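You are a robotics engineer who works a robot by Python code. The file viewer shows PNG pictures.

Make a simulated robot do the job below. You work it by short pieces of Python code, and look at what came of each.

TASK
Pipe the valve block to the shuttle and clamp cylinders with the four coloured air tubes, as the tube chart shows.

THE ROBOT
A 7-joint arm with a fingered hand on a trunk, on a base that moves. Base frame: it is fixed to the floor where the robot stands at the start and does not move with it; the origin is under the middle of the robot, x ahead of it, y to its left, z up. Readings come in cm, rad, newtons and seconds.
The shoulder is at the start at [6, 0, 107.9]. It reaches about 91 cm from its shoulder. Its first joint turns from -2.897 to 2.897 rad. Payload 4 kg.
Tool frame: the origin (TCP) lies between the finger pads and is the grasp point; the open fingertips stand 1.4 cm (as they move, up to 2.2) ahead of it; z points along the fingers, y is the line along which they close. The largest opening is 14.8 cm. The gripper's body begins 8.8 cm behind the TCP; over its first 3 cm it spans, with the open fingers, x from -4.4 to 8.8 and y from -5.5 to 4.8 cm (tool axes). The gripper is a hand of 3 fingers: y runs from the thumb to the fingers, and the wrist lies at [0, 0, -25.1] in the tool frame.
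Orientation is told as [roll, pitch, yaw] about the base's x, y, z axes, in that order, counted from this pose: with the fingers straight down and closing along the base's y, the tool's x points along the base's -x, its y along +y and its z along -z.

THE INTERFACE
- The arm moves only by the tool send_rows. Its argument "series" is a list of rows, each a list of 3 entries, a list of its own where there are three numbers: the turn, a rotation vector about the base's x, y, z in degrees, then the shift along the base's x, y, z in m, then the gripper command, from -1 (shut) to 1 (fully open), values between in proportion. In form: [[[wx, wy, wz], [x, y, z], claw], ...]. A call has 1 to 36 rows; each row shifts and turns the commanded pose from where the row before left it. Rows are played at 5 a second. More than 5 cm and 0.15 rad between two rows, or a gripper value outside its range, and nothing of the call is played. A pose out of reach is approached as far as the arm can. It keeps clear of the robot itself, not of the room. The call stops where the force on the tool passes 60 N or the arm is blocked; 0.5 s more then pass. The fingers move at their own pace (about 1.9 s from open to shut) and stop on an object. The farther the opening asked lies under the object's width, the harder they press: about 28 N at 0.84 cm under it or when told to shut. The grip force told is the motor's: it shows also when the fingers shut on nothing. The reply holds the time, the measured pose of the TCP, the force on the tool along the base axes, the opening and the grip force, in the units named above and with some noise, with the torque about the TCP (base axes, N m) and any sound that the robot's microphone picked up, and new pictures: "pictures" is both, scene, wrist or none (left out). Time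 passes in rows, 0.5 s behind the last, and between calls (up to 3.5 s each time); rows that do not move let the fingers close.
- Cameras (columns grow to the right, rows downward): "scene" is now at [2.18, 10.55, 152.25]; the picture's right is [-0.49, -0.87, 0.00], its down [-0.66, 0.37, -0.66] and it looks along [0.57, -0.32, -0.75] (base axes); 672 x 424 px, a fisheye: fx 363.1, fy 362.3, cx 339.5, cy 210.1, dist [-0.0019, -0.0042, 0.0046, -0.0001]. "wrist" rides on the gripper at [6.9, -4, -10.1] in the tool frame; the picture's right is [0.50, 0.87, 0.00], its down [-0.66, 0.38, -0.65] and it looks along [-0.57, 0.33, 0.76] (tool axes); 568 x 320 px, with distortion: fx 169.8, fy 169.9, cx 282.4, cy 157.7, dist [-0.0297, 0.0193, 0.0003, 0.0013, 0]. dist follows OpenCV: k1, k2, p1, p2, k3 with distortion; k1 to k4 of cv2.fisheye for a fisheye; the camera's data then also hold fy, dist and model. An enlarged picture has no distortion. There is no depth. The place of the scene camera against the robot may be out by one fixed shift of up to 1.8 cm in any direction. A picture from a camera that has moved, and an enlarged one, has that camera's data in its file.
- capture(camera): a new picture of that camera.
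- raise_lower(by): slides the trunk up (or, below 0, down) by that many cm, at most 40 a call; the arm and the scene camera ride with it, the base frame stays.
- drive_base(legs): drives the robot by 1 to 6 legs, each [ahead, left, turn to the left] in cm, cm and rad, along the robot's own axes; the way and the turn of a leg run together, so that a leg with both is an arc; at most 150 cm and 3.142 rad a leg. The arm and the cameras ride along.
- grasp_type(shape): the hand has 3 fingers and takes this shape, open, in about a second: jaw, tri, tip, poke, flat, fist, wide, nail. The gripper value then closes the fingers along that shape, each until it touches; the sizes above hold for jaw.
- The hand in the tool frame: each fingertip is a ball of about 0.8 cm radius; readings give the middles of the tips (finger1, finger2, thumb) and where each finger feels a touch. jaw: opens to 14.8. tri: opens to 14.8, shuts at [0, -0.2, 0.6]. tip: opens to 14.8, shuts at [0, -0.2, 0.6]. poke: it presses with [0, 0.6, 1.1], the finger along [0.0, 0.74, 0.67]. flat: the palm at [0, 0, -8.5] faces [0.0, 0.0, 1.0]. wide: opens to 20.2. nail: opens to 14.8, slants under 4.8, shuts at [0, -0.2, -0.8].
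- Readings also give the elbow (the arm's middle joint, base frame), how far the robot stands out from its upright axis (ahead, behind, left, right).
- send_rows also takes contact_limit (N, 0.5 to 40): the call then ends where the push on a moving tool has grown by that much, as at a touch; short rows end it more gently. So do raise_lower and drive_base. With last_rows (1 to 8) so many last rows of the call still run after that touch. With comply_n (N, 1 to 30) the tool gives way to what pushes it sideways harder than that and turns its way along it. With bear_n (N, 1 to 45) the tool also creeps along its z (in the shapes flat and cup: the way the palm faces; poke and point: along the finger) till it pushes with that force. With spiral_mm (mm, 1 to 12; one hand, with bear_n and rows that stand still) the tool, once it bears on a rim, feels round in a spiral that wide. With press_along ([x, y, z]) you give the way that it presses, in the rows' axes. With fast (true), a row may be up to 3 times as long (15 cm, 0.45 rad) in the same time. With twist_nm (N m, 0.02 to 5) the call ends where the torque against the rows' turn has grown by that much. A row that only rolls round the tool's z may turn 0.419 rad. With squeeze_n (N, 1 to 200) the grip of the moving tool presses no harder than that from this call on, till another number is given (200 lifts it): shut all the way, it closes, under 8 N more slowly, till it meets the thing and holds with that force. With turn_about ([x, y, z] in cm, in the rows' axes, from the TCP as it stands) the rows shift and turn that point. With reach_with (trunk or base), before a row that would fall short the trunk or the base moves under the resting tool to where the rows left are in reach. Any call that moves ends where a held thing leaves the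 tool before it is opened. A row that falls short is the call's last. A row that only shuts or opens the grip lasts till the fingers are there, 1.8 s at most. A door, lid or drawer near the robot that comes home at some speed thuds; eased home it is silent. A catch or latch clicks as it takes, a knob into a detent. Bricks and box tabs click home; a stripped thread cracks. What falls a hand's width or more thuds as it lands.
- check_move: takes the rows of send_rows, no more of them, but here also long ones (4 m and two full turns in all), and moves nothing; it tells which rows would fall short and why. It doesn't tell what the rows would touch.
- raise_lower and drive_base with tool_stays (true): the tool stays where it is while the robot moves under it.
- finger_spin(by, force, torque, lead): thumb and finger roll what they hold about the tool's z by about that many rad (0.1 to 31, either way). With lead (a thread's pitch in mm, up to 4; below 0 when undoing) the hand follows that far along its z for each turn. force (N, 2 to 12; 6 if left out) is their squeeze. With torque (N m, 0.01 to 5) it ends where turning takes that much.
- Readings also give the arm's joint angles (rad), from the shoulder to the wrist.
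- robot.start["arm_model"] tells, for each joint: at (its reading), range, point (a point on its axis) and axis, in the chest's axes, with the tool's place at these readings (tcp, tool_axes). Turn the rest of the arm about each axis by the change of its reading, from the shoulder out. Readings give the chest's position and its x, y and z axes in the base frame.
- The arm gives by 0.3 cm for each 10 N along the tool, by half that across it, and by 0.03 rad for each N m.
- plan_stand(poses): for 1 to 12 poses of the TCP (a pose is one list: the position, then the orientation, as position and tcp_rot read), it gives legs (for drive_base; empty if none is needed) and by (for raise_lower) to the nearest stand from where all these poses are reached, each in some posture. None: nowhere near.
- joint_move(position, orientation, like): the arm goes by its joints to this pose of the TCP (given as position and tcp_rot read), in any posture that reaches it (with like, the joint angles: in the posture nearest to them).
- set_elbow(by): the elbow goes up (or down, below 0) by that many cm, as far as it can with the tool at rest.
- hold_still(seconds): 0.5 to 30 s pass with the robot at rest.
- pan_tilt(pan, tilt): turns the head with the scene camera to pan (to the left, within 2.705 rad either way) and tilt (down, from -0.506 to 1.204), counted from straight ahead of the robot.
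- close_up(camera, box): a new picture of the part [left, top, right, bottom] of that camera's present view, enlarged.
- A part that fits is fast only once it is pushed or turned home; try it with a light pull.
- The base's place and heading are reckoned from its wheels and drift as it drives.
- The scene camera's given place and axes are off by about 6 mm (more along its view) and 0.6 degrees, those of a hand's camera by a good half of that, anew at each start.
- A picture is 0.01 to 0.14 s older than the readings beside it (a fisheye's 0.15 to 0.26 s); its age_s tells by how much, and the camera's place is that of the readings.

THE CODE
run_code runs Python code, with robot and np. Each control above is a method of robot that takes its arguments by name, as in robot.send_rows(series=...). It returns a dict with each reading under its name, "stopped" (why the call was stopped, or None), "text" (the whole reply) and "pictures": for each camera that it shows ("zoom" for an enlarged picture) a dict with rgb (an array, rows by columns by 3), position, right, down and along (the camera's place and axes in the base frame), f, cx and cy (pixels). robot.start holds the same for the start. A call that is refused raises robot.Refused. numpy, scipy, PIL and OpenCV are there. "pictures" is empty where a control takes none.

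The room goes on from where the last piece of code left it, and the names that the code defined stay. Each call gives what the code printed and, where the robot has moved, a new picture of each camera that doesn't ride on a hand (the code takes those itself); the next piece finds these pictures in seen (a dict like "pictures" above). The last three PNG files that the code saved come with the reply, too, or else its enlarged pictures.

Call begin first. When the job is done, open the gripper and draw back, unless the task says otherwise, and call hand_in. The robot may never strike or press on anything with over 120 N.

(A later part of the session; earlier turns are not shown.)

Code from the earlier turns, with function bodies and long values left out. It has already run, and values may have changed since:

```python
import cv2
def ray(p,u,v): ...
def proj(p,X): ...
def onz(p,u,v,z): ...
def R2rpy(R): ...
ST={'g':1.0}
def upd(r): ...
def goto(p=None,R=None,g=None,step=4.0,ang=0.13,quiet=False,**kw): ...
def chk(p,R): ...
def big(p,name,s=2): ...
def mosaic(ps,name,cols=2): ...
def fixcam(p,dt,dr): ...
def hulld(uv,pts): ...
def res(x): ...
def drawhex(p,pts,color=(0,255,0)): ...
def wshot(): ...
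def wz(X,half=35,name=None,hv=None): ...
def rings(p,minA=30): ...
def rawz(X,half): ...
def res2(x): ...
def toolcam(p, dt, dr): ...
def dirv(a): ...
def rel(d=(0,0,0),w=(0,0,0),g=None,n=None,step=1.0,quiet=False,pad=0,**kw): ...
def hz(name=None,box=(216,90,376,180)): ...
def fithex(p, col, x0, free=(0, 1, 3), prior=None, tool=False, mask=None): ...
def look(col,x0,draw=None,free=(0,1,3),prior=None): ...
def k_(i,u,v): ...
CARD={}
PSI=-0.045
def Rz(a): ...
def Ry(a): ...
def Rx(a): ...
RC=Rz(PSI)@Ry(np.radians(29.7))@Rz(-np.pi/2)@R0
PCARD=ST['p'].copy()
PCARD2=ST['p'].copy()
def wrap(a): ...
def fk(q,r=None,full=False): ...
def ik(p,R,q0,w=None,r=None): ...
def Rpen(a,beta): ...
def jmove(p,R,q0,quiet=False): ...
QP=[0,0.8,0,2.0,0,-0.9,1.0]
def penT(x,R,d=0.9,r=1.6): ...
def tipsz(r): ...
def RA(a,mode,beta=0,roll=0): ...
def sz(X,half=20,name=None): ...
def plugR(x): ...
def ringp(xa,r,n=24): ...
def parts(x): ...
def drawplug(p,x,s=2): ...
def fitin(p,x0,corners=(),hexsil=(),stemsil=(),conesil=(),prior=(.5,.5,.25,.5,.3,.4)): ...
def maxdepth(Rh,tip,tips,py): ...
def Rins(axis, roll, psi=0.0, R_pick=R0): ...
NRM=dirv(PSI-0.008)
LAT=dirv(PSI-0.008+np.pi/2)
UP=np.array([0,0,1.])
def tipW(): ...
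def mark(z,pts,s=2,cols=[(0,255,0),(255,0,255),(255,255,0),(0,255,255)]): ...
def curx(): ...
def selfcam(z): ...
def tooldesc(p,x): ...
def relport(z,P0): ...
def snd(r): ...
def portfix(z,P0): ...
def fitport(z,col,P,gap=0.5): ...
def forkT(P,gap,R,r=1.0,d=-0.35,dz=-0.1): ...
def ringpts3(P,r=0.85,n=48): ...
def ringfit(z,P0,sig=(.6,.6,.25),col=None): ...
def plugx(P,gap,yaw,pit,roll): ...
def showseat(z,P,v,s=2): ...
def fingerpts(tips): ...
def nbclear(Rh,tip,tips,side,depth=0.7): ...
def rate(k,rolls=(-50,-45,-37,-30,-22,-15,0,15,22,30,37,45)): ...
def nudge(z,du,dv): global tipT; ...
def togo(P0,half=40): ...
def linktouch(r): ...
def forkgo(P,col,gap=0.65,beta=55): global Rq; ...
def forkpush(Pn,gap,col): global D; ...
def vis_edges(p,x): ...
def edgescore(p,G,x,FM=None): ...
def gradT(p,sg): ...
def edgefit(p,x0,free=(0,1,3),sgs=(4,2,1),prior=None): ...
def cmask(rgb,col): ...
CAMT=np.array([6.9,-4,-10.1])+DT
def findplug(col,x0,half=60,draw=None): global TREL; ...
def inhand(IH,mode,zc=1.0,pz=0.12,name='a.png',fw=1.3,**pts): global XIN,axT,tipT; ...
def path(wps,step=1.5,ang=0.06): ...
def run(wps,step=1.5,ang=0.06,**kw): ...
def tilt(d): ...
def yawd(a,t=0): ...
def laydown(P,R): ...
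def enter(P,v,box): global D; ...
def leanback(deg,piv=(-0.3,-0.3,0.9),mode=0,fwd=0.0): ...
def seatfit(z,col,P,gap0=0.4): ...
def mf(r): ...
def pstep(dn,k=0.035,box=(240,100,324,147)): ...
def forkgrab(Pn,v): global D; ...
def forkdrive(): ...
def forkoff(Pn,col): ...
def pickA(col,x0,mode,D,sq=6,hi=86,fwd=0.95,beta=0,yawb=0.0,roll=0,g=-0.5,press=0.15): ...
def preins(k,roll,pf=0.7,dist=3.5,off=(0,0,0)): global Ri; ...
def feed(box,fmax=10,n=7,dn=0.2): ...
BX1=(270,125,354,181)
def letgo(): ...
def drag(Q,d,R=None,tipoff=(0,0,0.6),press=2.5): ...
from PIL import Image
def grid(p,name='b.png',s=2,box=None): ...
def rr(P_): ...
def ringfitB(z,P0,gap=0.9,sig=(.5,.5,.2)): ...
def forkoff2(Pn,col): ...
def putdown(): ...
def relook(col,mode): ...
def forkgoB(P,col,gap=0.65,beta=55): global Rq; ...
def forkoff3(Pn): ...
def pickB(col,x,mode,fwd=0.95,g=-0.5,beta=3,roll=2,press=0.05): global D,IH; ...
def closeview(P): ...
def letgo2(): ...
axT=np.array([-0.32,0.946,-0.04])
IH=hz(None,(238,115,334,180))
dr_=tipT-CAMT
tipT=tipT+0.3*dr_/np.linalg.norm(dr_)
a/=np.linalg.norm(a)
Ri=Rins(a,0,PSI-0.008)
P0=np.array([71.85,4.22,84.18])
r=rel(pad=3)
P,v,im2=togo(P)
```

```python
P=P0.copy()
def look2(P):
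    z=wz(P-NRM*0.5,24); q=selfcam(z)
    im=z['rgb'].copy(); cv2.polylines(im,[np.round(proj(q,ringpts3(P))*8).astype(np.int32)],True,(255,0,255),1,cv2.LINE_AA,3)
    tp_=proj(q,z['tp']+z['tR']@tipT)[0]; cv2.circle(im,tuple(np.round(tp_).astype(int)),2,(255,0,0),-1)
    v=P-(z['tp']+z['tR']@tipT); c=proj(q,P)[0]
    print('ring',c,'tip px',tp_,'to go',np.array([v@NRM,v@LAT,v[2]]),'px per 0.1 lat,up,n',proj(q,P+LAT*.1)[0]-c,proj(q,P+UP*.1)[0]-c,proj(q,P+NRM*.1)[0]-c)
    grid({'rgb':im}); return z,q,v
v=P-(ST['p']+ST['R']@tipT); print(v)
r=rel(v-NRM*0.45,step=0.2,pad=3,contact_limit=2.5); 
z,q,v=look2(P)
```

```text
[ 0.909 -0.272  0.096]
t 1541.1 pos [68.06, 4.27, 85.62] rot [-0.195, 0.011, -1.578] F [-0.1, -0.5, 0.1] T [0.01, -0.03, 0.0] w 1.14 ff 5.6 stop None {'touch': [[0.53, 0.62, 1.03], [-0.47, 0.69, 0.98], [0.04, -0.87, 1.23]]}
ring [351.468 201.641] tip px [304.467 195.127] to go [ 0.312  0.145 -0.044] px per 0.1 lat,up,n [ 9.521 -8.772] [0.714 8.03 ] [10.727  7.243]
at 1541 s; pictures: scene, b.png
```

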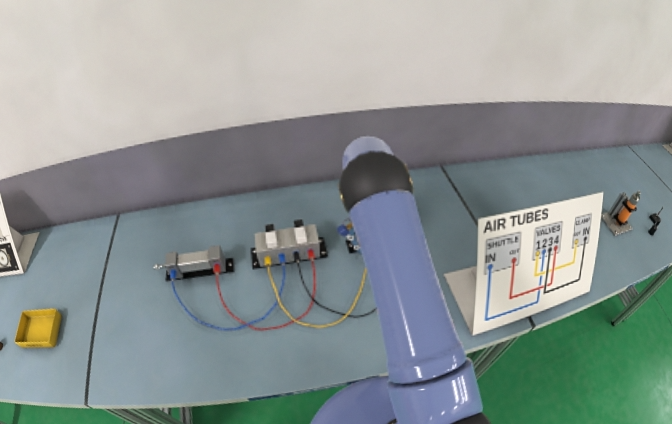

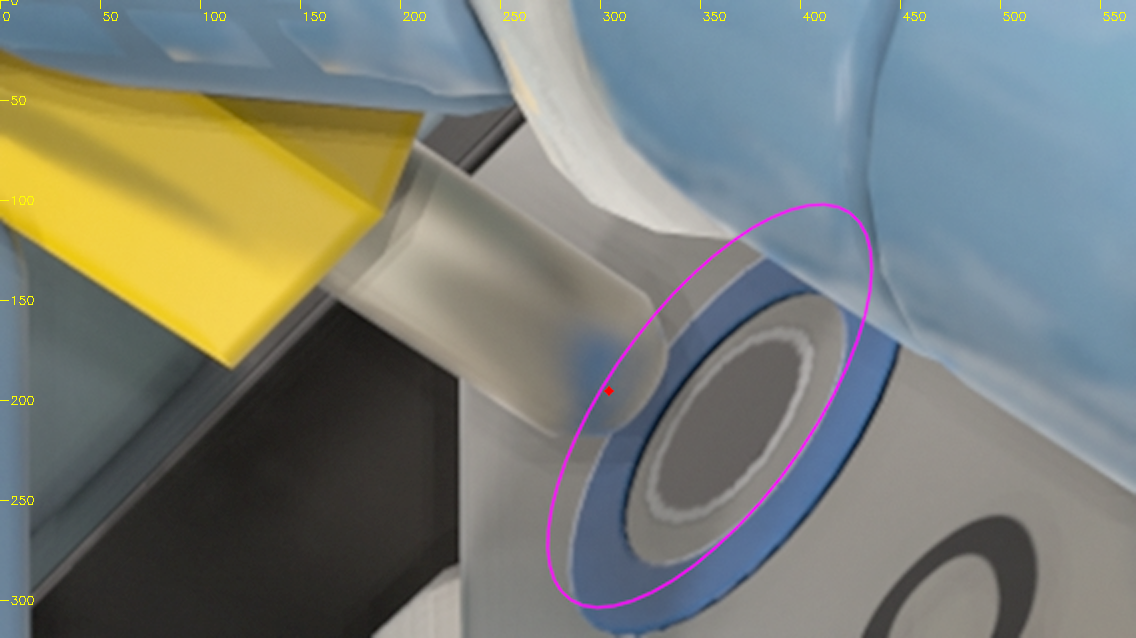

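```python
r=rel(LAT*0.13+UP*0.04,pad=2,quiet=True)
r=rel(NRM*0.7,step=0.1,pad=2,contact_limit=2.0)
r=rel(pad=3,quiet=True); print(r['position'],r['mean force'],r['fingertips'])
z,q,v=look2(P)
```

```text
t 1543.8 pos [68.59, 4.26, 85.55] rot [-0.195, 0.011, -1.578] F [-1.5, 0.7, 0.0] T [-0.02, 0.01, 0.0] w 1.13 ff 6.3 stop None {'touch': [[0.67, 0.6, 1.09], [-0.51, 0.55, 1.07], [-0.08, -0.92, 1.21]]}
[68.59, 4.25, 85.54] [-0.8, 0.4, -0.16] [[1.14, 0.54, 0.5], [-1.03, 0.45, 0.49], [0.02, -0.93, 0.34]]
ring [351.423 205.698] tip px [363.167 231.027] to go [-0.221  0.129  0.029] px per 0.1 lat,up,n [ 9.422 -8.979] [0.409 7.952] [10.91  7.37]
at 1545 s; pictures: scene, b.png
```

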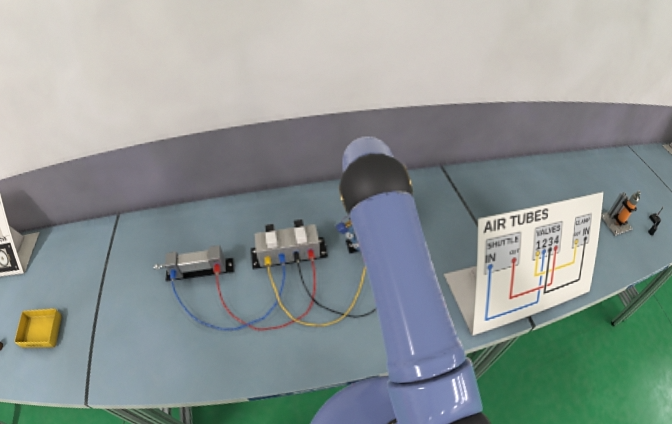

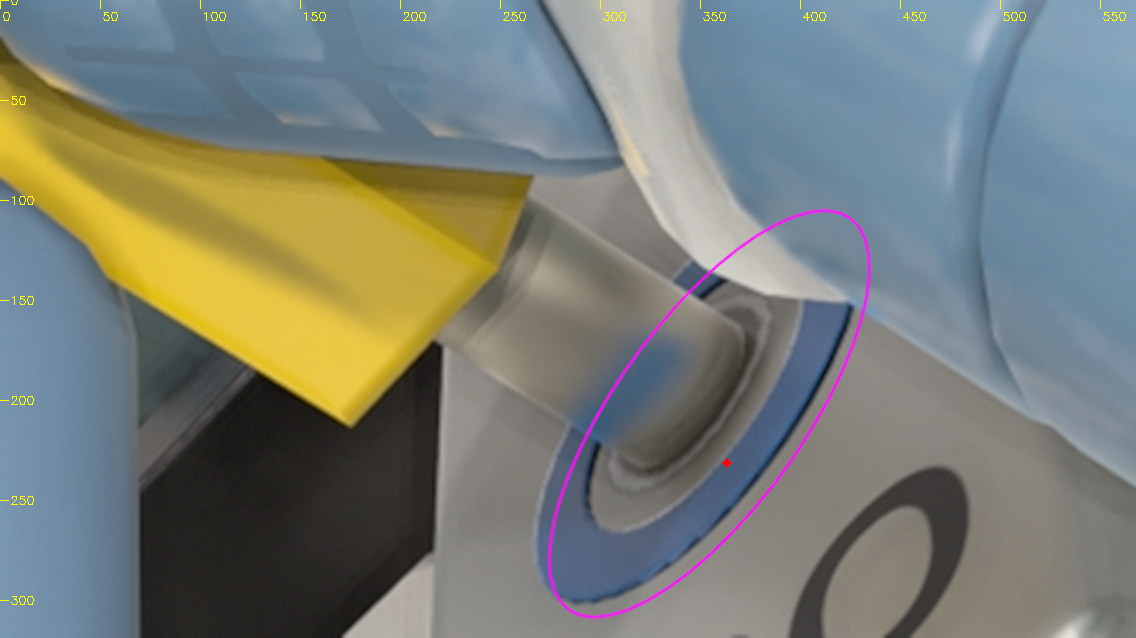

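```python
D=[]
r=feed(BX1,fmax=7.5,n=5,dn=0.17)
mosaic([cv2.resize(d_,(378,252)) for d_ in D],'a.png',3)
z,q,v=look2(P)
```

```text
[68.88, 4.46, 85.64] [-2.28, 0.17, -0.16] [[1.15, 0.29, 0.51], [-1.01, 0.53, 0.54], [-0.06, -1.0, 0.38]] 5.8 [] None
    [[0.68, 0.58, 1.06], [-0.6, 0.57, 1.07], [-0.01, -1.01, 1.24]]
[68.97, 4.43, 85.42] [-3.04, -0.25, -0.23] [[1.15, 0.29, 0.51], [-1.03, 0.22, 0.49], [-0.06, -1.0, 0.38]] 5.9 [] None
    [[0.73, 0.61, 1.11], [-0.54, 0.47, 1.13], [0.09, -0.91, 1.25]]
[69.0, 4.36, 85.57] [-4.75, 0.2, 0.11] [[1.24, 0.46, 0.46], [-1.03, 0.22, 0.49], [0.03, -1.11, 0.37]] 6.2 [] None
    [[0.76, 0.43, 1.03], [-0.62, 0.49, 1.11], [0.07, -0.85, 1.21]]
[69.27, 4.39, 85.65] [-2.95, -0.12, -0.35] [[1.06, 0.39, 0.54], [-1.03, 0.22, 0.49], [-0.06, -1.02, 0.34]] 5.6 [] None
    [[0.72, 0.6, 1.18], [-0.61, 0.5, 1.17], [0.0, -0.95, 1.2]]
[69.26, 4.23, 85.43] [-5.19, 0.57, -0.12] [[1.19, 0.36, 0.48], [-1.03, 0.22, 0.49], [0.04, -1.08, 0.56]] 6.5 [] None
    [[0.71, 0.51, 1.15], [-0.67, 0.5, 1.13], [-0.01, -0.89, 1.21]]
ring [347.161 237.522] tip px [433.967 301.827] to go [-0.887  0.112  0.149] px per 0.1 lat,up,n [ 9.288 -9.259] [-0.064  7.841] [11.182  7.576]
at 1550 s; pictures: scene, a.png, b.png
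```

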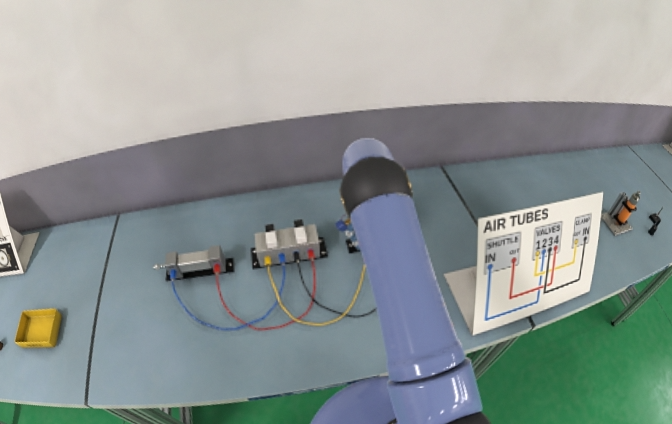

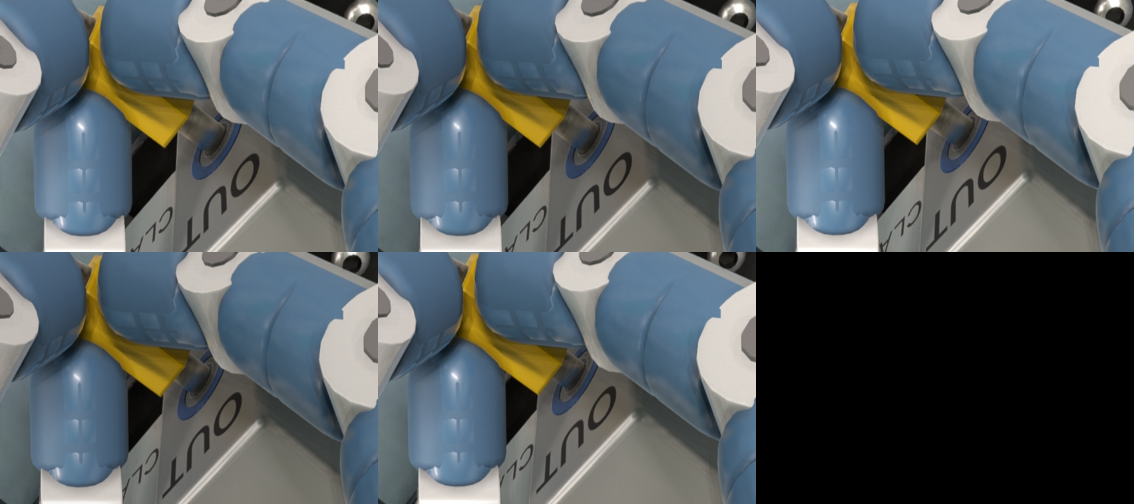

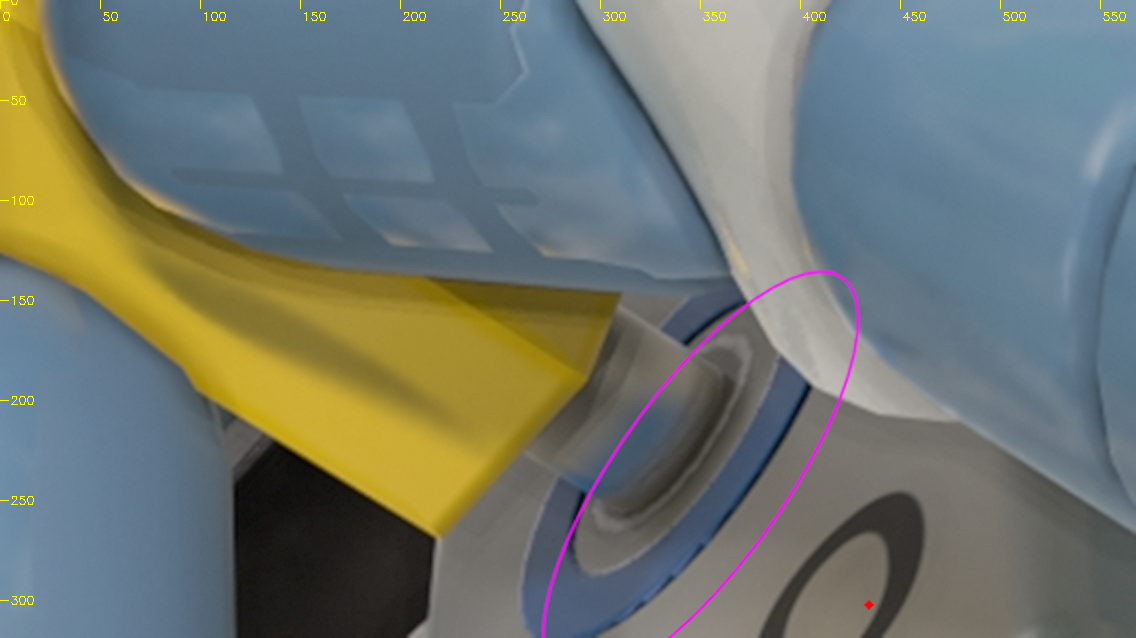

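```python
letgo2()
Pn,v=forkgoB(P,'yellow',0.7)
```

```text
t 1551.9 pos [69.16, 4.24, 85.93] rot [-0.194, 0.009, -1.577] F [-0.6, -0.7, 0.8] T [-0.02, -0.02, 0.01] w 1.62 ff 0.1 stop None {}
t 1552.9 pos [68.79, 4.42, 86.57] rot [-0.194, 0.009, -1.577] F [0.3, 0.1, -0.3] T [0.02, 0.0, -0.03] w 2.0 ff 0.1 stop None {}
t 1554.1 pos [68.48, 4.19, 88.97] rot [-0.192, 0.009, -1.577] F [0.6, 1.1, -0.4] T [0.03, 0.01, 0.03] w 2.0 ff 0.0 stop None {}
Traceback (most recent call last):
  File "code223", line 2, in <module>
    Pn,v=forkgoB(P,'yellow',0.7)
         ~~~~~~~^^^^^^^^^^^^^^^^
  File "code181", line 9, in forkgoB
    jmove(T+[-4,0,11],Rq,QP,quiet=True)
    ~~~~~^^^^^^^^^^^^^^^^^^^^^^^^^^^^^^
  File "code43", line 4, in jmove
    r=upd(robot.joint_move(position=[float(v) for v in p],orientation=[float(v) for v in R2rpy(R)],like=[float(v) for v in q]))
          ~~~~~~~~~~~~~~~~^^^^^^^^^^^^^^^^^^^^^^^^^^^^^^^^^^^^^^^^^^^^^^^^^^^^^^^^^^^^^^^^^^^^^^^^^^^^^^^^^^^^^^^^^^^^^^^^^^^^
Refused: it found no way there; nothing moved
at 1556 s; pictures: scene
```

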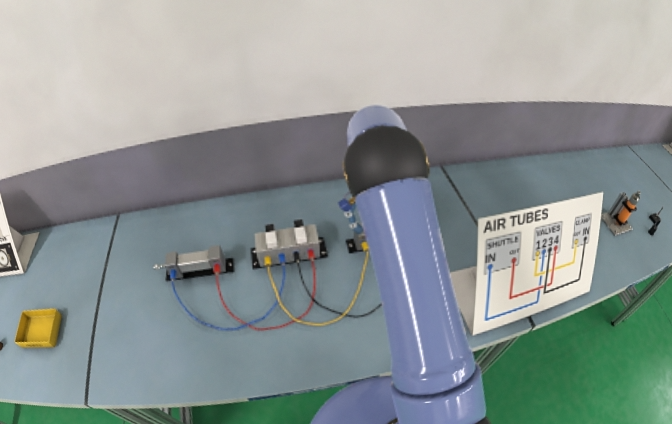

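```python
print(ST['p'],ST['r']['joint angles'],QP)
Rq=Rpen(PSI,55); T=forkT(P,0.7,Rq); print(T)
print(ik(T+[-4,0,11],Rq,QP))
chk(T+[-4,0,11],Rq)
print(robot.check_move(series=path([(T+[-4,0,11],Rq),(T,Rq),(T+NRM*1.5,Rq)],5,0.2))['text'])
```

```text
[66.56  4.49 95.08] [-0.073, 0.862, -0.368, 1.323, 0.264, 1.201, -0.342] [0, 0.8, 0, 2.0, 0, -0.9, 1.0]
[68.282  4.408 84.776]
(array([ 0.265,  0.539, -0.004,  2.442, -0.285, -0.805,  1.105]), np.float64(1.7556255983088397e-05))
every row is in reach
fingertips at the last pose, as now bent (base frame): [[66.5, 4.2, 97.9], [63.8, 1.8, 94.2], [64.0, 6.9, 94.2]]
every row is in reach
fingertips at the last pose, as now bent (base frame): [[72.0, 4.1, 86.9], [69.3, 1.7, 83.2], [69.5, 6.9, 83.2]]
at 1556 s; pictures: scene
```

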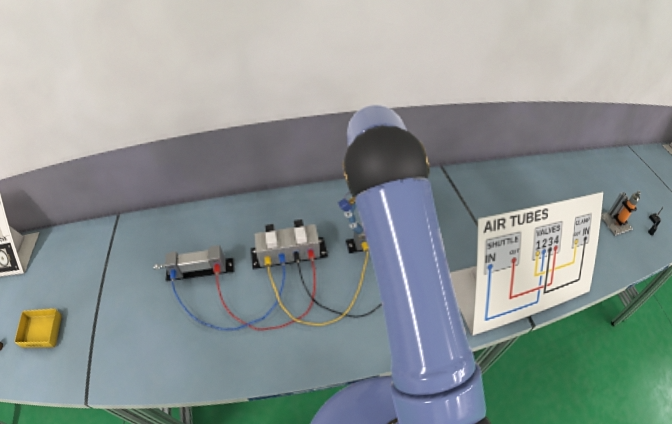

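```python
r=goto([64,6,98],RA(-0.5,1),step=1,ang=0.08); print(r['joint angles'])
try:
    Pn,v=forkgoB(P,'yellow',0.7)
except robot.Refused as e: print('refused',e)
print(ST['r']['joint angles'],ST['r']['elbow'])
```

```text
t 1557.0 pos [64.02, 5.98, 98.07] rot [0.004, -0.002, -1.548] F [-0.4, -0.5, 0.2] T [-0.04, -0.01, -0.02] w 4.32 ff 0.1 stop None {}
[-0.157, 0.607, -0.4, 1.679, 0.284, 0.908, -0.401]
[71.749  4.294 84.163] 0.1999298828896661 [ 1.006 -0.151  0.253  0.003] 1.1703785533300282
t 1562.8 pos [67.71, 4.43, 86.66] rot [0.62, 0.781, -2.398] F [-0.5, -0.4, 0.5] T [-0.02, -0.01, -0.04] w 3.27 ff 0.1 stop None {}
[71.879  4.287 84.158] 0.19972750375593085 [ 0.758 -0.072  0.106  0.054] 1.2639626881137296
[0.251, 0.874, 0.016, 2.246, -0.209, -0.934, 1.031] [43.15, 5.94, 133.4]
at 1563 s; pictures: scene, a.png
```

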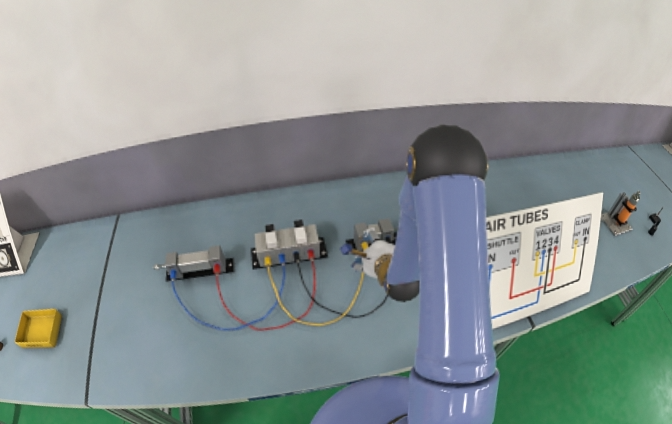

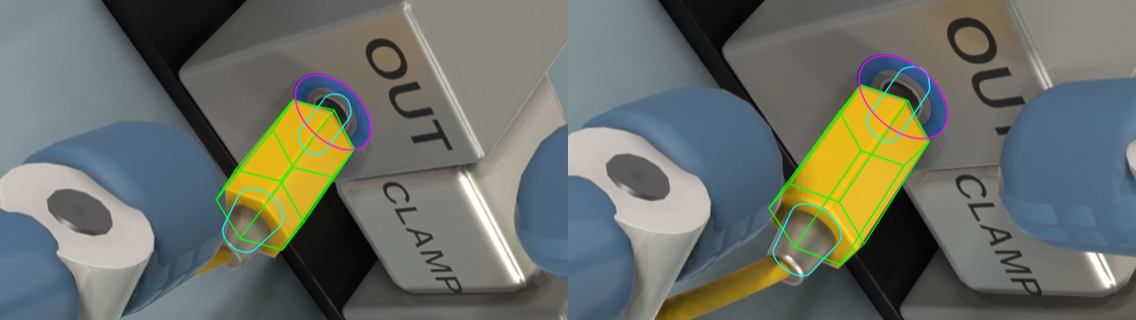

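```python
z=wz(Pn-NRM*1.5,45); q=selfcam(z); Pn,e=ringfitB(q,Pn,0.65); v,e2=seatfit(q,'blue',Pn,0.65); print(Pn,e,v,e2)
Image.fromarray(showseat(q,Pn,v)).save('a.png')
```

```text
[71.879  4.287 84.158] 0.20000000000000004 [ 0.735 -0.033  0.044  0.04 ] 0.3270268891971474
at 1563 s; pictures: a.png
```

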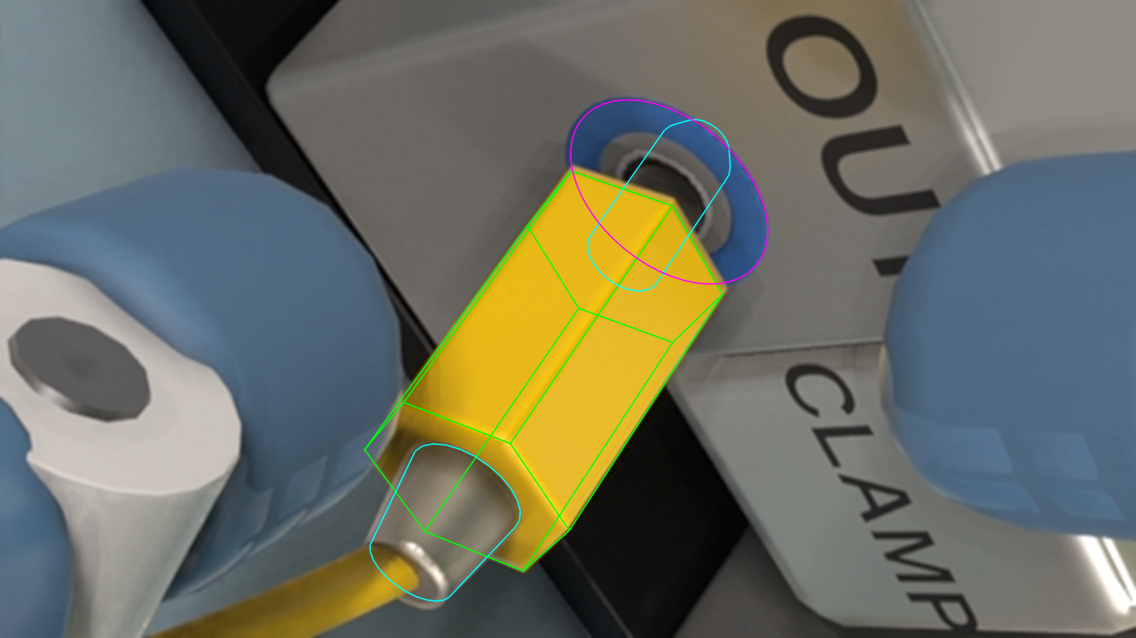

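```python
v=np.array([0.72,-0.035,0.02,v[3]])
forkgrab(Pn,v)
ok=forkdrive(); print(ok)
mosaic([cv2.resize(d_,(378,212)) for d_ in D],'a.png',3)
```

```text
off [-0.002 -0.062  0.069]
t 1564.7 pos [68.31, 4.45, 84.83] rot [0.62, 0.781, -2.398] F [0.4, -0.5, -0.1] T [0.0, -0.01, -0.03] w 3.27 ff 0.1 stop None {}
t 1568.3 pos [68.09, 4.45, 84.94] rot [0.626, 0.786, -2.398] F [-4.0, -0.4, 2.5] T [0.02, -0.1, -0.01] w 1.14 ff 15.1 stop None {'touch': [[0.91, 0.32, 1.29], [-0.49, 0.29, 0.66], [0.01, -0.68, 0.61]]}
[[1.12, 0.58, 0.5], [-0.9, 0.39, 0.37], [0.01, -1.1, 0.55]] [-2.8, 0.24, 2.79]
[68.15, 4.38, 84.96] [-7.05, 0.08, 2.97] [[1.0, 0.6, 0.41], [-0.9, 0.39, 0.37], [0.01, -1.1, 0.55]] 15.1 [] None
[68.17, 4.4, 85.0] [-10.8, 0.67, 2.92] [[1.02, 0.6, 0.48], [-0.86, 0.28, 0.36], [-0.06, -1.13, 0.33]] 15.0 [] None
[68.36, 4.4, 85.02] [-13.81, -0.15, 1.15] [[0.96, 0.63, 0.4], [-0.86, 0.28, 0.36], [-0.06, -1.13, 0.33]] 14.8 [] None
[68.25, 4.41, 85.2] [-18.06, 0.12, 1.14] [[0.96, 0.63, 0.4], [-0.93, 0.22, 0.39], [-0.06, -1.13, 0.33]] 15.5 [] None
[68.75, 4.36, 85.03] [-16.05, 1.45, 0.28] [[0.8, 0.51, 0.45], [-0.93, 0.22, 0.39], [-0.11, -1.08, 0.47]] 14.8 ['heard: snap'] None
[68.77, 4.38, 85.02] [-17.71, 0.45, 0.92] [[0.95, 0.62, 0.4], [-0.93, 0.22, 0.39], [-0.11, -1.08, 0.47]] 15.0 [] None
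True
at 1576 s; pictures: scene, a.png
```

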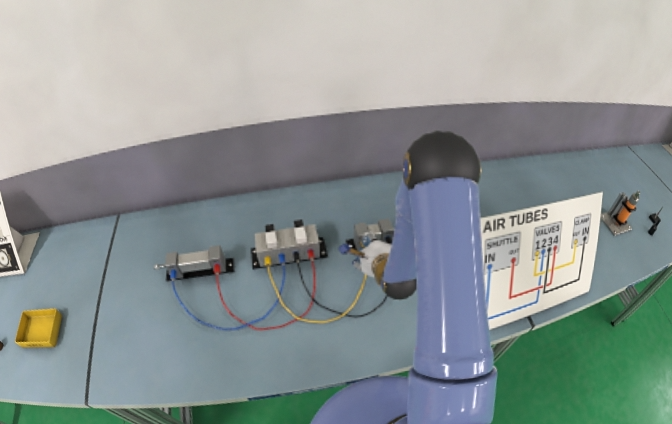

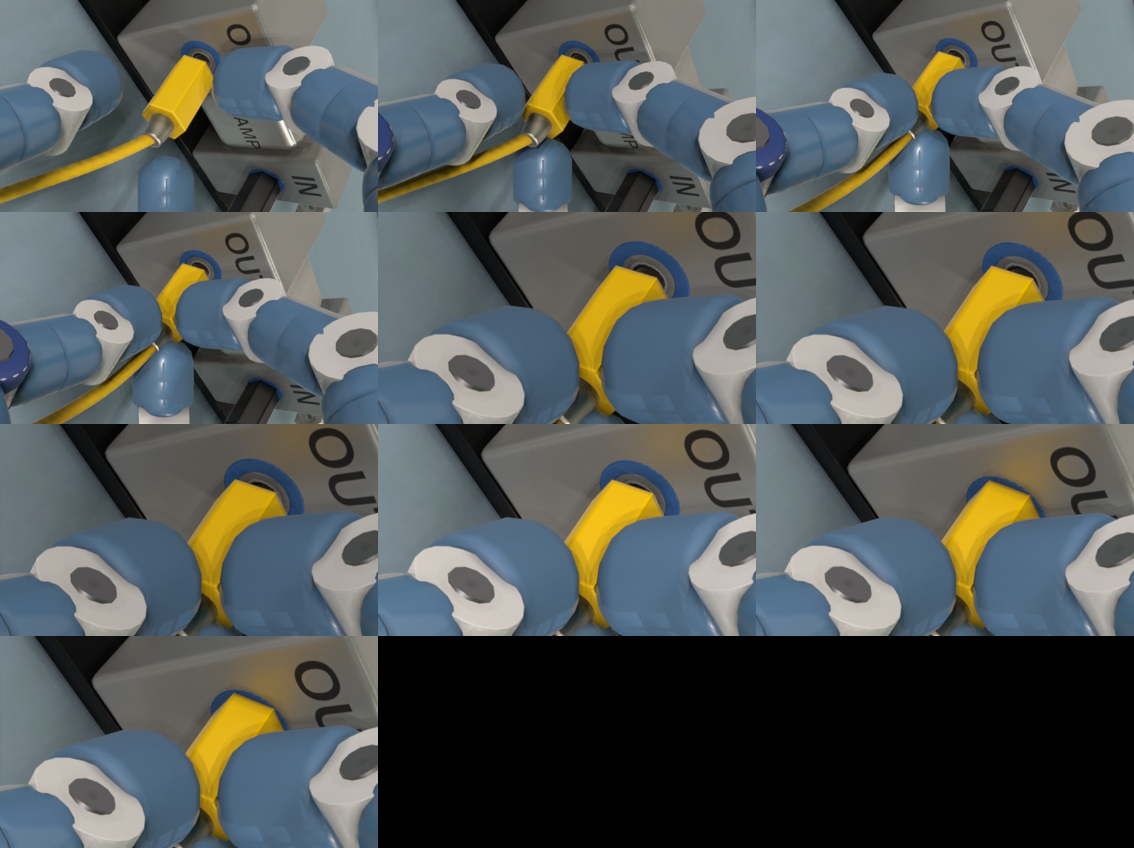

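```python
forkoff3(Pn)
import shutil; shutil.copy('a.png','c.png')
r=rel([0,4,4],step=2,quiet=True)
r=jmove([58,22,108],RA(0,0),[0,0.5,0,1.6,0,1.0,-1.57])
w=wshot(); big(w,'b.png')
z=sz(np.array([47,-35,94]),75,'a.png')
```

```text
[68.67, 4.26, 85.07] [3.31, 1.16, 0.13] [[0.86, 0.58, 0.39], [-0.86, 0.27, 0.52], [-0.02, -0.99, 0.4]] 15.3 [] None
[68.51, 4.49, 85.04] [7.73, 0.02, 0.46] [[0.74, 0.6, 0.36], [-0.92, 0.41, 0.51], [0.07, -0.84, 0.51]] 15.3 [] None
t 1589.2 pos [57.99, 22.06, 107.96] rot [-0.001, 0.0, 0.002] F [0.6, -0.6, 0.2] T [0.01, 0.0, -0.02] w 4.48 ff 0.0 stop None {}
[-0.215  0.285  0.005  1.801 -0.002  1.055 -1.375] [-0.166, 0.286, 0.059, 1.796, -0.019, 1.061, -1.363]
at 1589 s; pictures: scene, c.png, b.png, a.png
```

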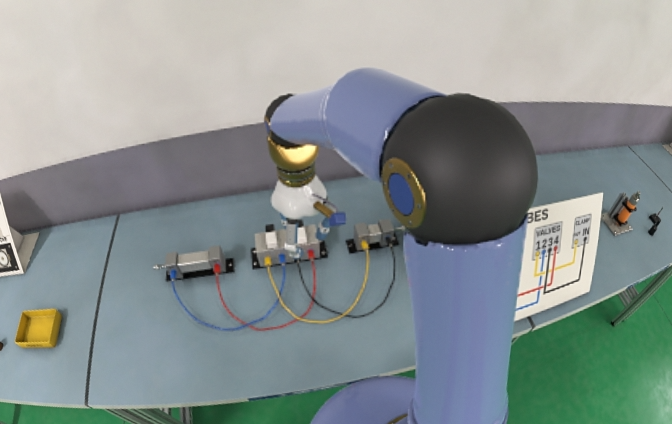

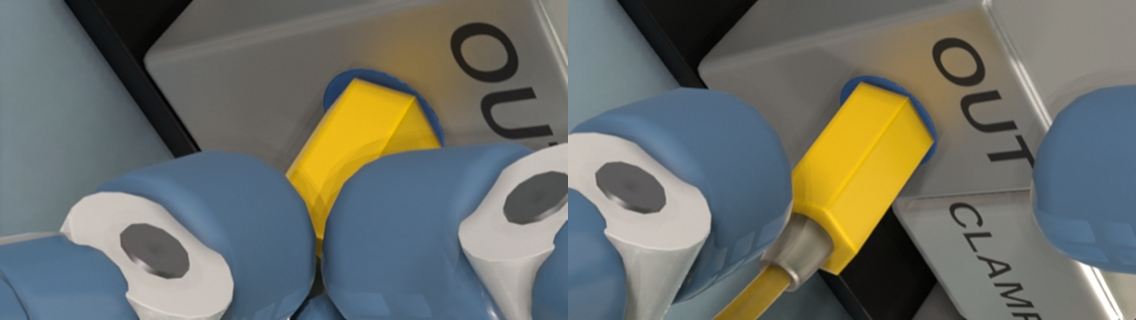

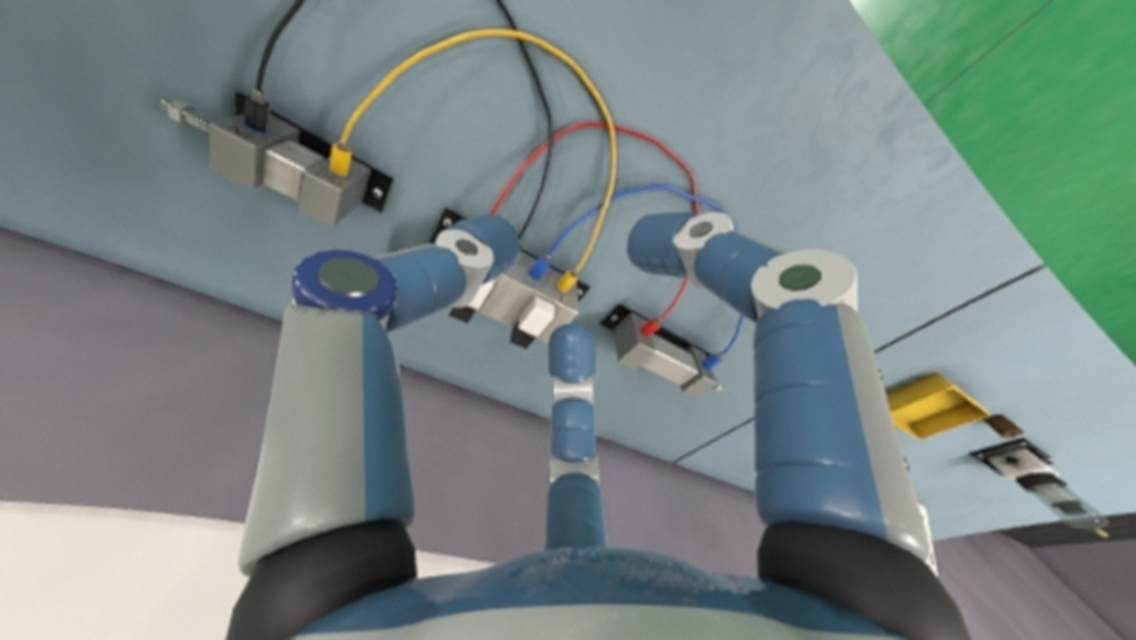

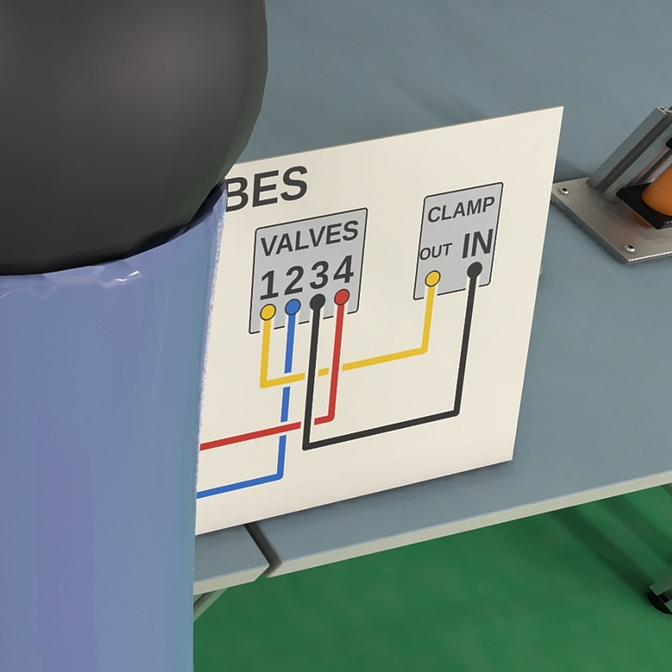

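```python
print(RC,PCARD,PCARD2,CARD)
r=goto([52,30,122],RA(0,0),step=2,quiet=True)
r=upd(robot.drive_base(legs=[[-4.2,-20.0,0.0]])); print(r['robot x, y, heading'],r['position'],r['stopped'])
r=goto([45,30,125],RA(0,0),step=2,quiet=True); print(r['joint angles'],r['elbow'])
s=robot.capture(camera='scene')['pictures']['scene']; big(s,'a.png')
```

```text
[[ 0.045  0.868 -0.495]
 [ 0.999 -0.039  0.022]
 [ 0.    -0.495 -0.869]] [ 55.46  18.71 103.1 ] [ 52.67 -34.16 103.92] {'TR': array([ 57.58 ,  -2.435, 106.503]), 'TL': array([ 59.545,  39.379, 106.851]), 'BR': array([61.713, -2.701, 79.833]), 'BL': array([63.547, 39.163, 80.974]), 'FR': array([41.328, -2.543, 78.451]), 'FL': array([44.631, 39.765, 81.26 ]), 'gR': array([61.036,  5.972, 80.641]), 'gL': array([62.146, 30.723, 81.172])}
[4.93, -5.87, -0.034] [46.95, 9.7, 122.1] None
[-0.663, 0.468, 0.307, 1.014, -0.134, 1.677, -0.679] [24.83, 5.61, 142.95]
at 1596 s; pictures: scene, a.png
```

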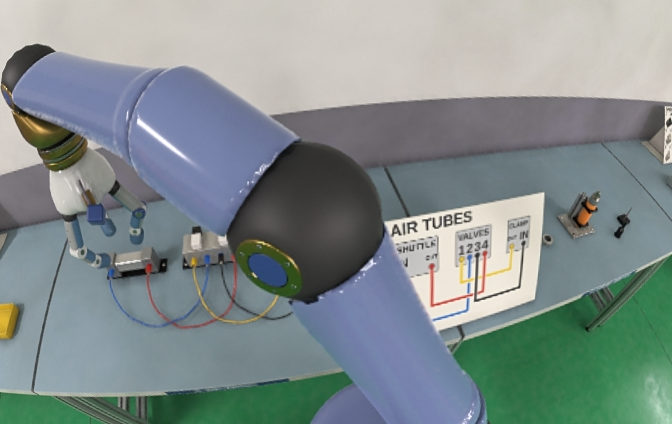

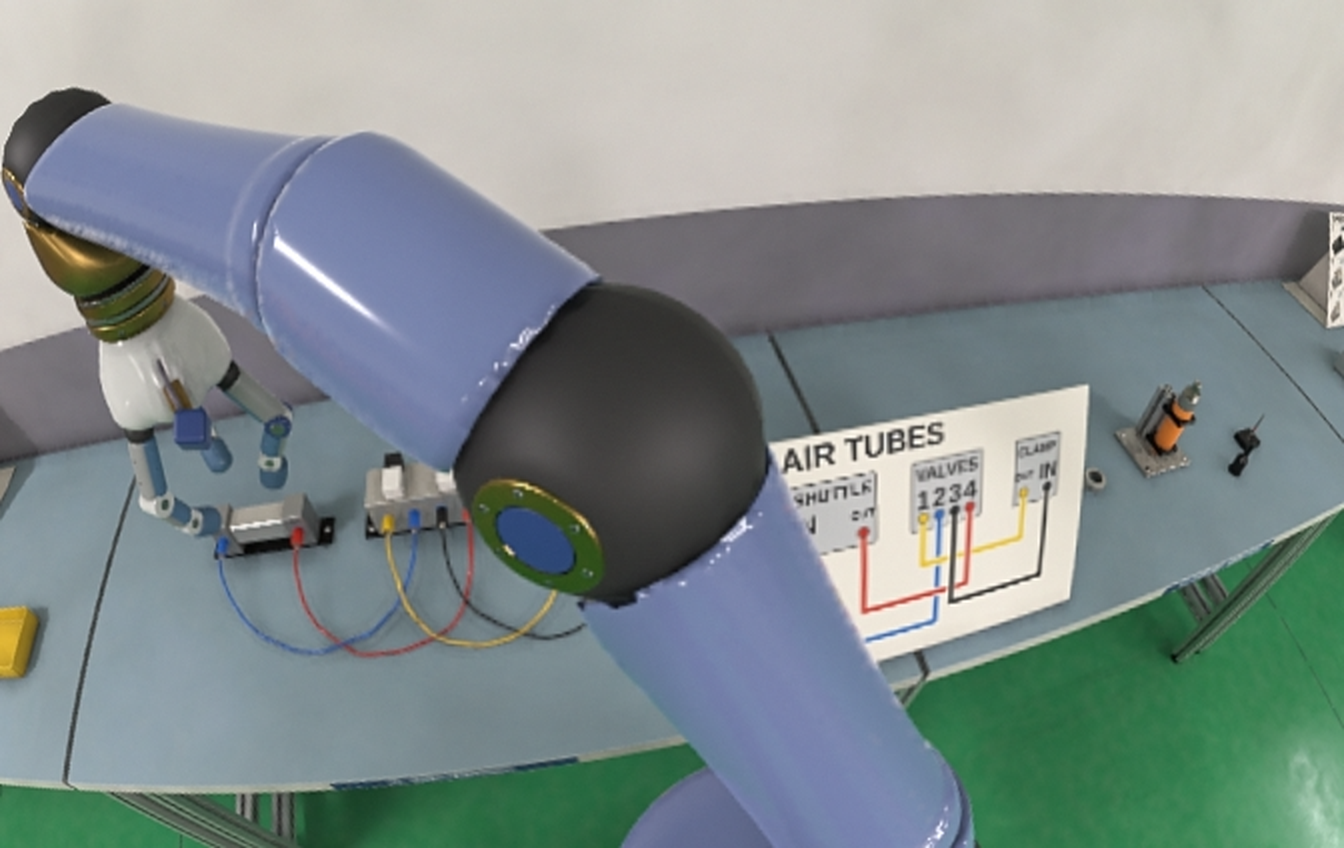

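```python
def m(uv,z): return onz(s,uv[0]/2,uv[1]/2,z)
print('V1 hex',m((388,523),84.2),'SOUT hex',m((298,537),84.2),'SIN hex',m((222,546),84.2))
print('edge',[m(u,80.05) for u in [(330,783),(580,757),(680,738),(1000,640)]])
print('apex red,yel,blk,blue',[m(u,80.4) for u in [(378,655),(478,646),(550,638),(305,653)]])
print('card top',m((1088,385),106.6),m((770,441),106.6),'bottom',m((1070,597),80.1),m((880,659),80.1))
top=PCARD2-RC[:,2]*4
print(robot.check_move(series=path([(np.array([50,-10,125.]),RA(-1.0,0)),(PCARD2-RC[:,2]*12,RC),(PCARD2,RC),(PCARD2+[0,0,4],RC),(np.array([45,17,107.]),RC),(np.array([45,17,103.]),RC),(np.array([56,17,103.]),RC)],12,0.4))['text'])
print(R2rpy(RC))
```

```text
V1 hex [71.524 29.301 84.2  ] SOUT hex [72.179 42.872 84.2  ] SIN hex [73.211 55.496 84.2  ]
edge [array([37.874, 40.253, 80.05 ]), array([35.816, 10.307, 80.05 ]), array([35.206, -1.093, 80.05 ]), array([ 34.141, -43.295,  80.05 ])]
apex red,yel,blk,blue [array([53.873, 32.665, 80.4  ]), array([52.53 , 19.597, 80.4  ]), array([51.592, 10.621, 80.4  ]), array([55.948, 42.957, 80.4  ])]
card top [ 50.38  -56.724 106.6  ] [ 53.008 -15.515 106.6  ] bottom [ 35.893 -56.767  80.1  ] [ 37.426 -26.992  80.1  ]
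would fall short: row 7, 8 (row 7: joint 6 at its end (1 is at the shoulder); short by 6.3 cm and 0.192 rad; another posture of the arm reaches the last pose; with reach_with the robot looks for a place from which the rows are in reach)
fingertips at the last pose, as now bent (base frame): [[57.0, 19.5, 101.8], [56.8, 14.3, 101.8], [53.0, 17.1, 104.0]]
[-0.518  0.    -1.616]
at 1596 s; pictures: scene
```

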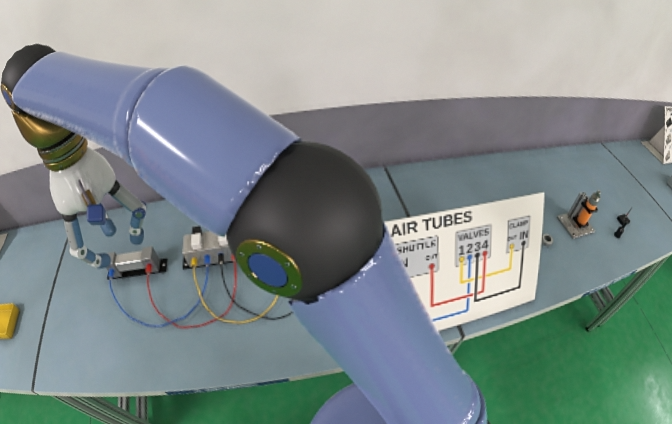

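```python
r=upd(robot.drive_base(legs=[[7.0,-4.0,0.0]])); print(r['robot x, y, heading'],r['position'],r['stopped'])
PG=PCARD2+np.array([-1.0,-1.5,-0.8])
wpa=[(np.array([50,-5,120.]),RA(-1.0,0)),(np.array([54,-30,115.]),Rz(0)@Ry(0.25)@RA(-1.6,0)),(PG-RC[:,2]*9,RC)]
print(robot.check_move(series=path(wpa+[(PG,RC),(PG+[0,0,5],RC),(np.array([52,16,108.]),RC)],12,0.4))['text'])
```

```text
[11.81, -10.38, -0.029] [51.92, 25.96, 125.13] None
every row is in reach
fingertips at the last pose, as now bent (base frame): [[53.3, 18.5, 106.7], [53.0, 13.3, 106.7], [49.2, 16.0, 108.9]]
at 1597 s; pictures: scene
```

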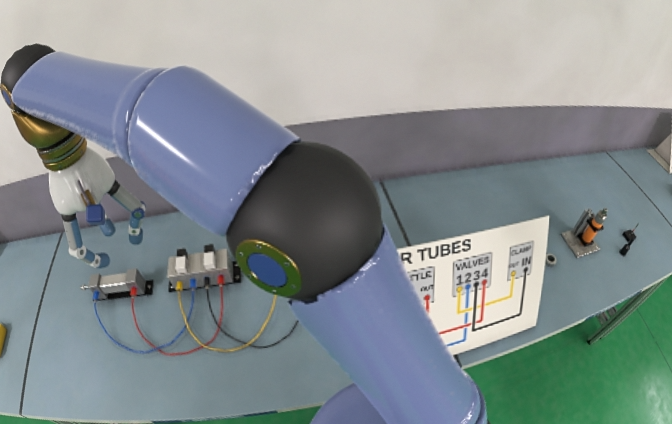

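```python
ST['g']=-0.2
r=run(wpa[:2]+[(PG-RC[:,2]*10,RC)],step=2,ang=0.1)
r=rel(pad=3,quiet=True); print(r['fingertips'])
w=wshot(); big(w,'b.png')
s=robot.capture(camera='scene')['pictures']['scene']; big(s,'a.png')
```

```text
t 1604.2 pos [56.7, -35.92, 111.81] rot [-0.52, 0.001, -1.617] F [0.6, 0.8, -0.1] T [-0.04, 0.0, 0.0] w 5.86 ff 0.1 stop None {}
[0.265, 0.757, -0.342, 1.051, -0.035, 1.815, -0.555] [41.62, -18.78, 136.73]
[[3.14, 1.86, 0.58], [-3.37, 1.97, 0.62], [0.08, -3.74, 0.56]]
at 1605 s; pictures: scene, b.png, a.png
```

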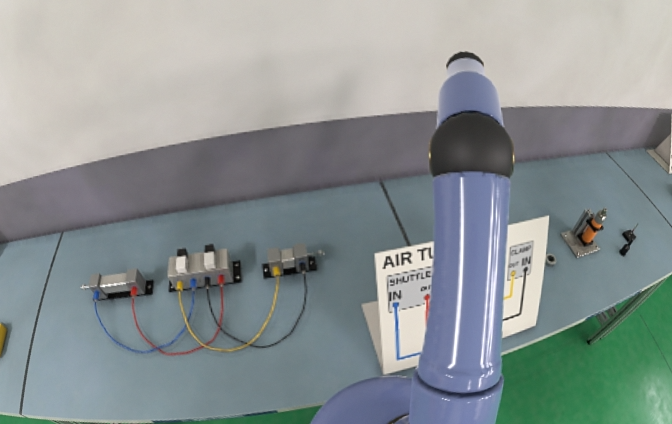

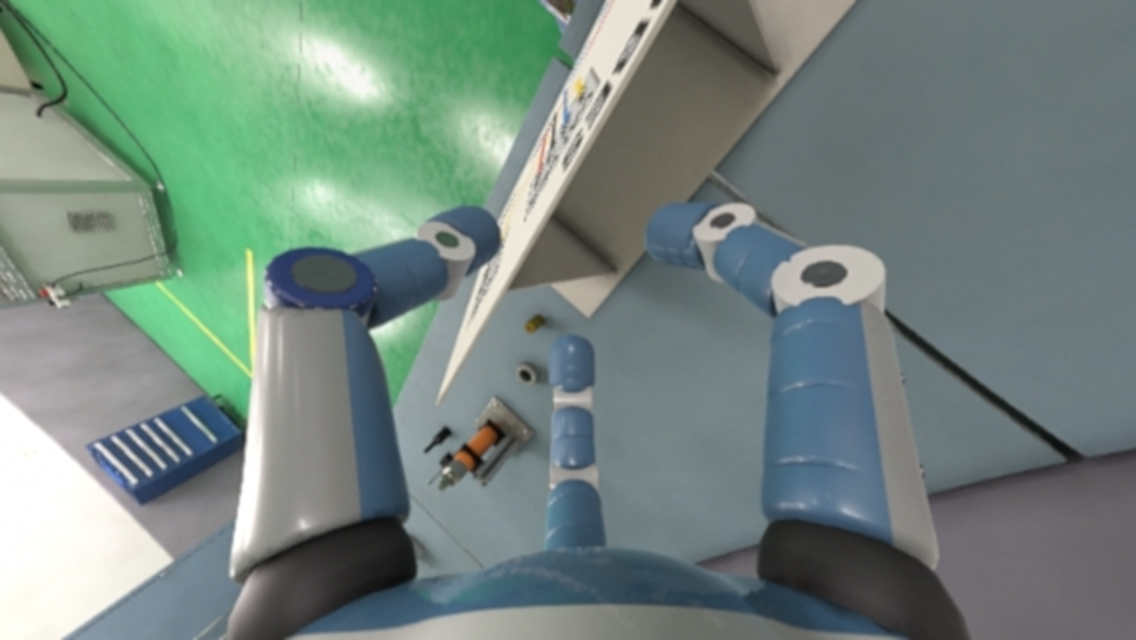

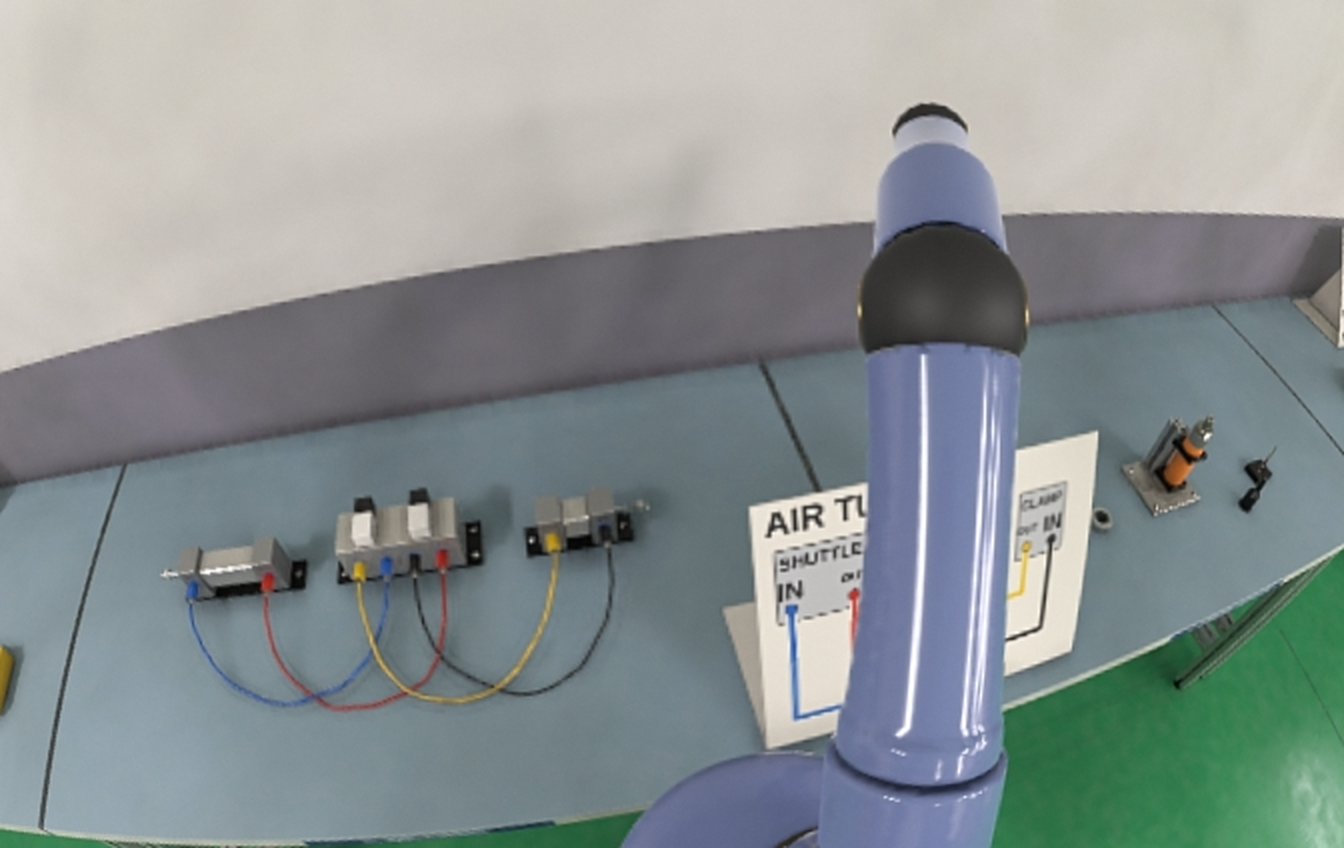

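```python
print('wrist top edge',[onz(w,u/2,v_/2,106.6) for u,v_ in [(672,0),(560,203),(440,404)]])
print('wrist plate rear edge',[onz(w,u/2,v_/2,80.3) for u,v_ in [(857,0),(778,92),(592,318)]])
print('scene',m((749,506),106.6),m((1098,431),106.6),'BL front',m((766,749),80.1),'BL rear',m((723,609),80.3),'COUT hex',m((553,542),84.2),'V1',m((360,572),84.2))
o1,d1=ray(w,220,202); o2,d2=ray(s,549,215.5)
A=np.stack([d1,-d2],1); t=np.linalg.lstsq(A,o2-o1,rcond=None)[0]; print('TR',o1+t[0]*d1,o2+t[1]*d2)
E=onz(w,280,101.5,106.6); print('edge in tool',ST['R'].T@(E-ST['p']))
```

```text
wrist top edge [array([ 53.   , -26.913, 106.6  ]), array([ 52.839, -35.465, 106.6  ]), array([ 51.664, -55.802, 106.6  ])]
wrist plate rear edge [array([ 57.691, -16.928,  80.3  ]), array([ 57.271, -23.913,  80.3  ]), array([ 56.066, -56.161,  80.3  ])]
scene [ 52.837 -15.067 106.6  ] [ 50.483 -56.983 106.6  ] BL front [ 37.993 -14.217  80.1  ] BL rear [ 56.931 -15.227  80.3  ] COUT hex [69.908  3.301 84.2  ] V1 [71.277 29.099 84.2  ]
TR [ 51.094 -57.989 105.272] [ 51.183 -58.174 105.539]
edge in tool [ 0.27  -0.787  6.458]
at 1605 s; pictures: none, as the robot has not moved
```

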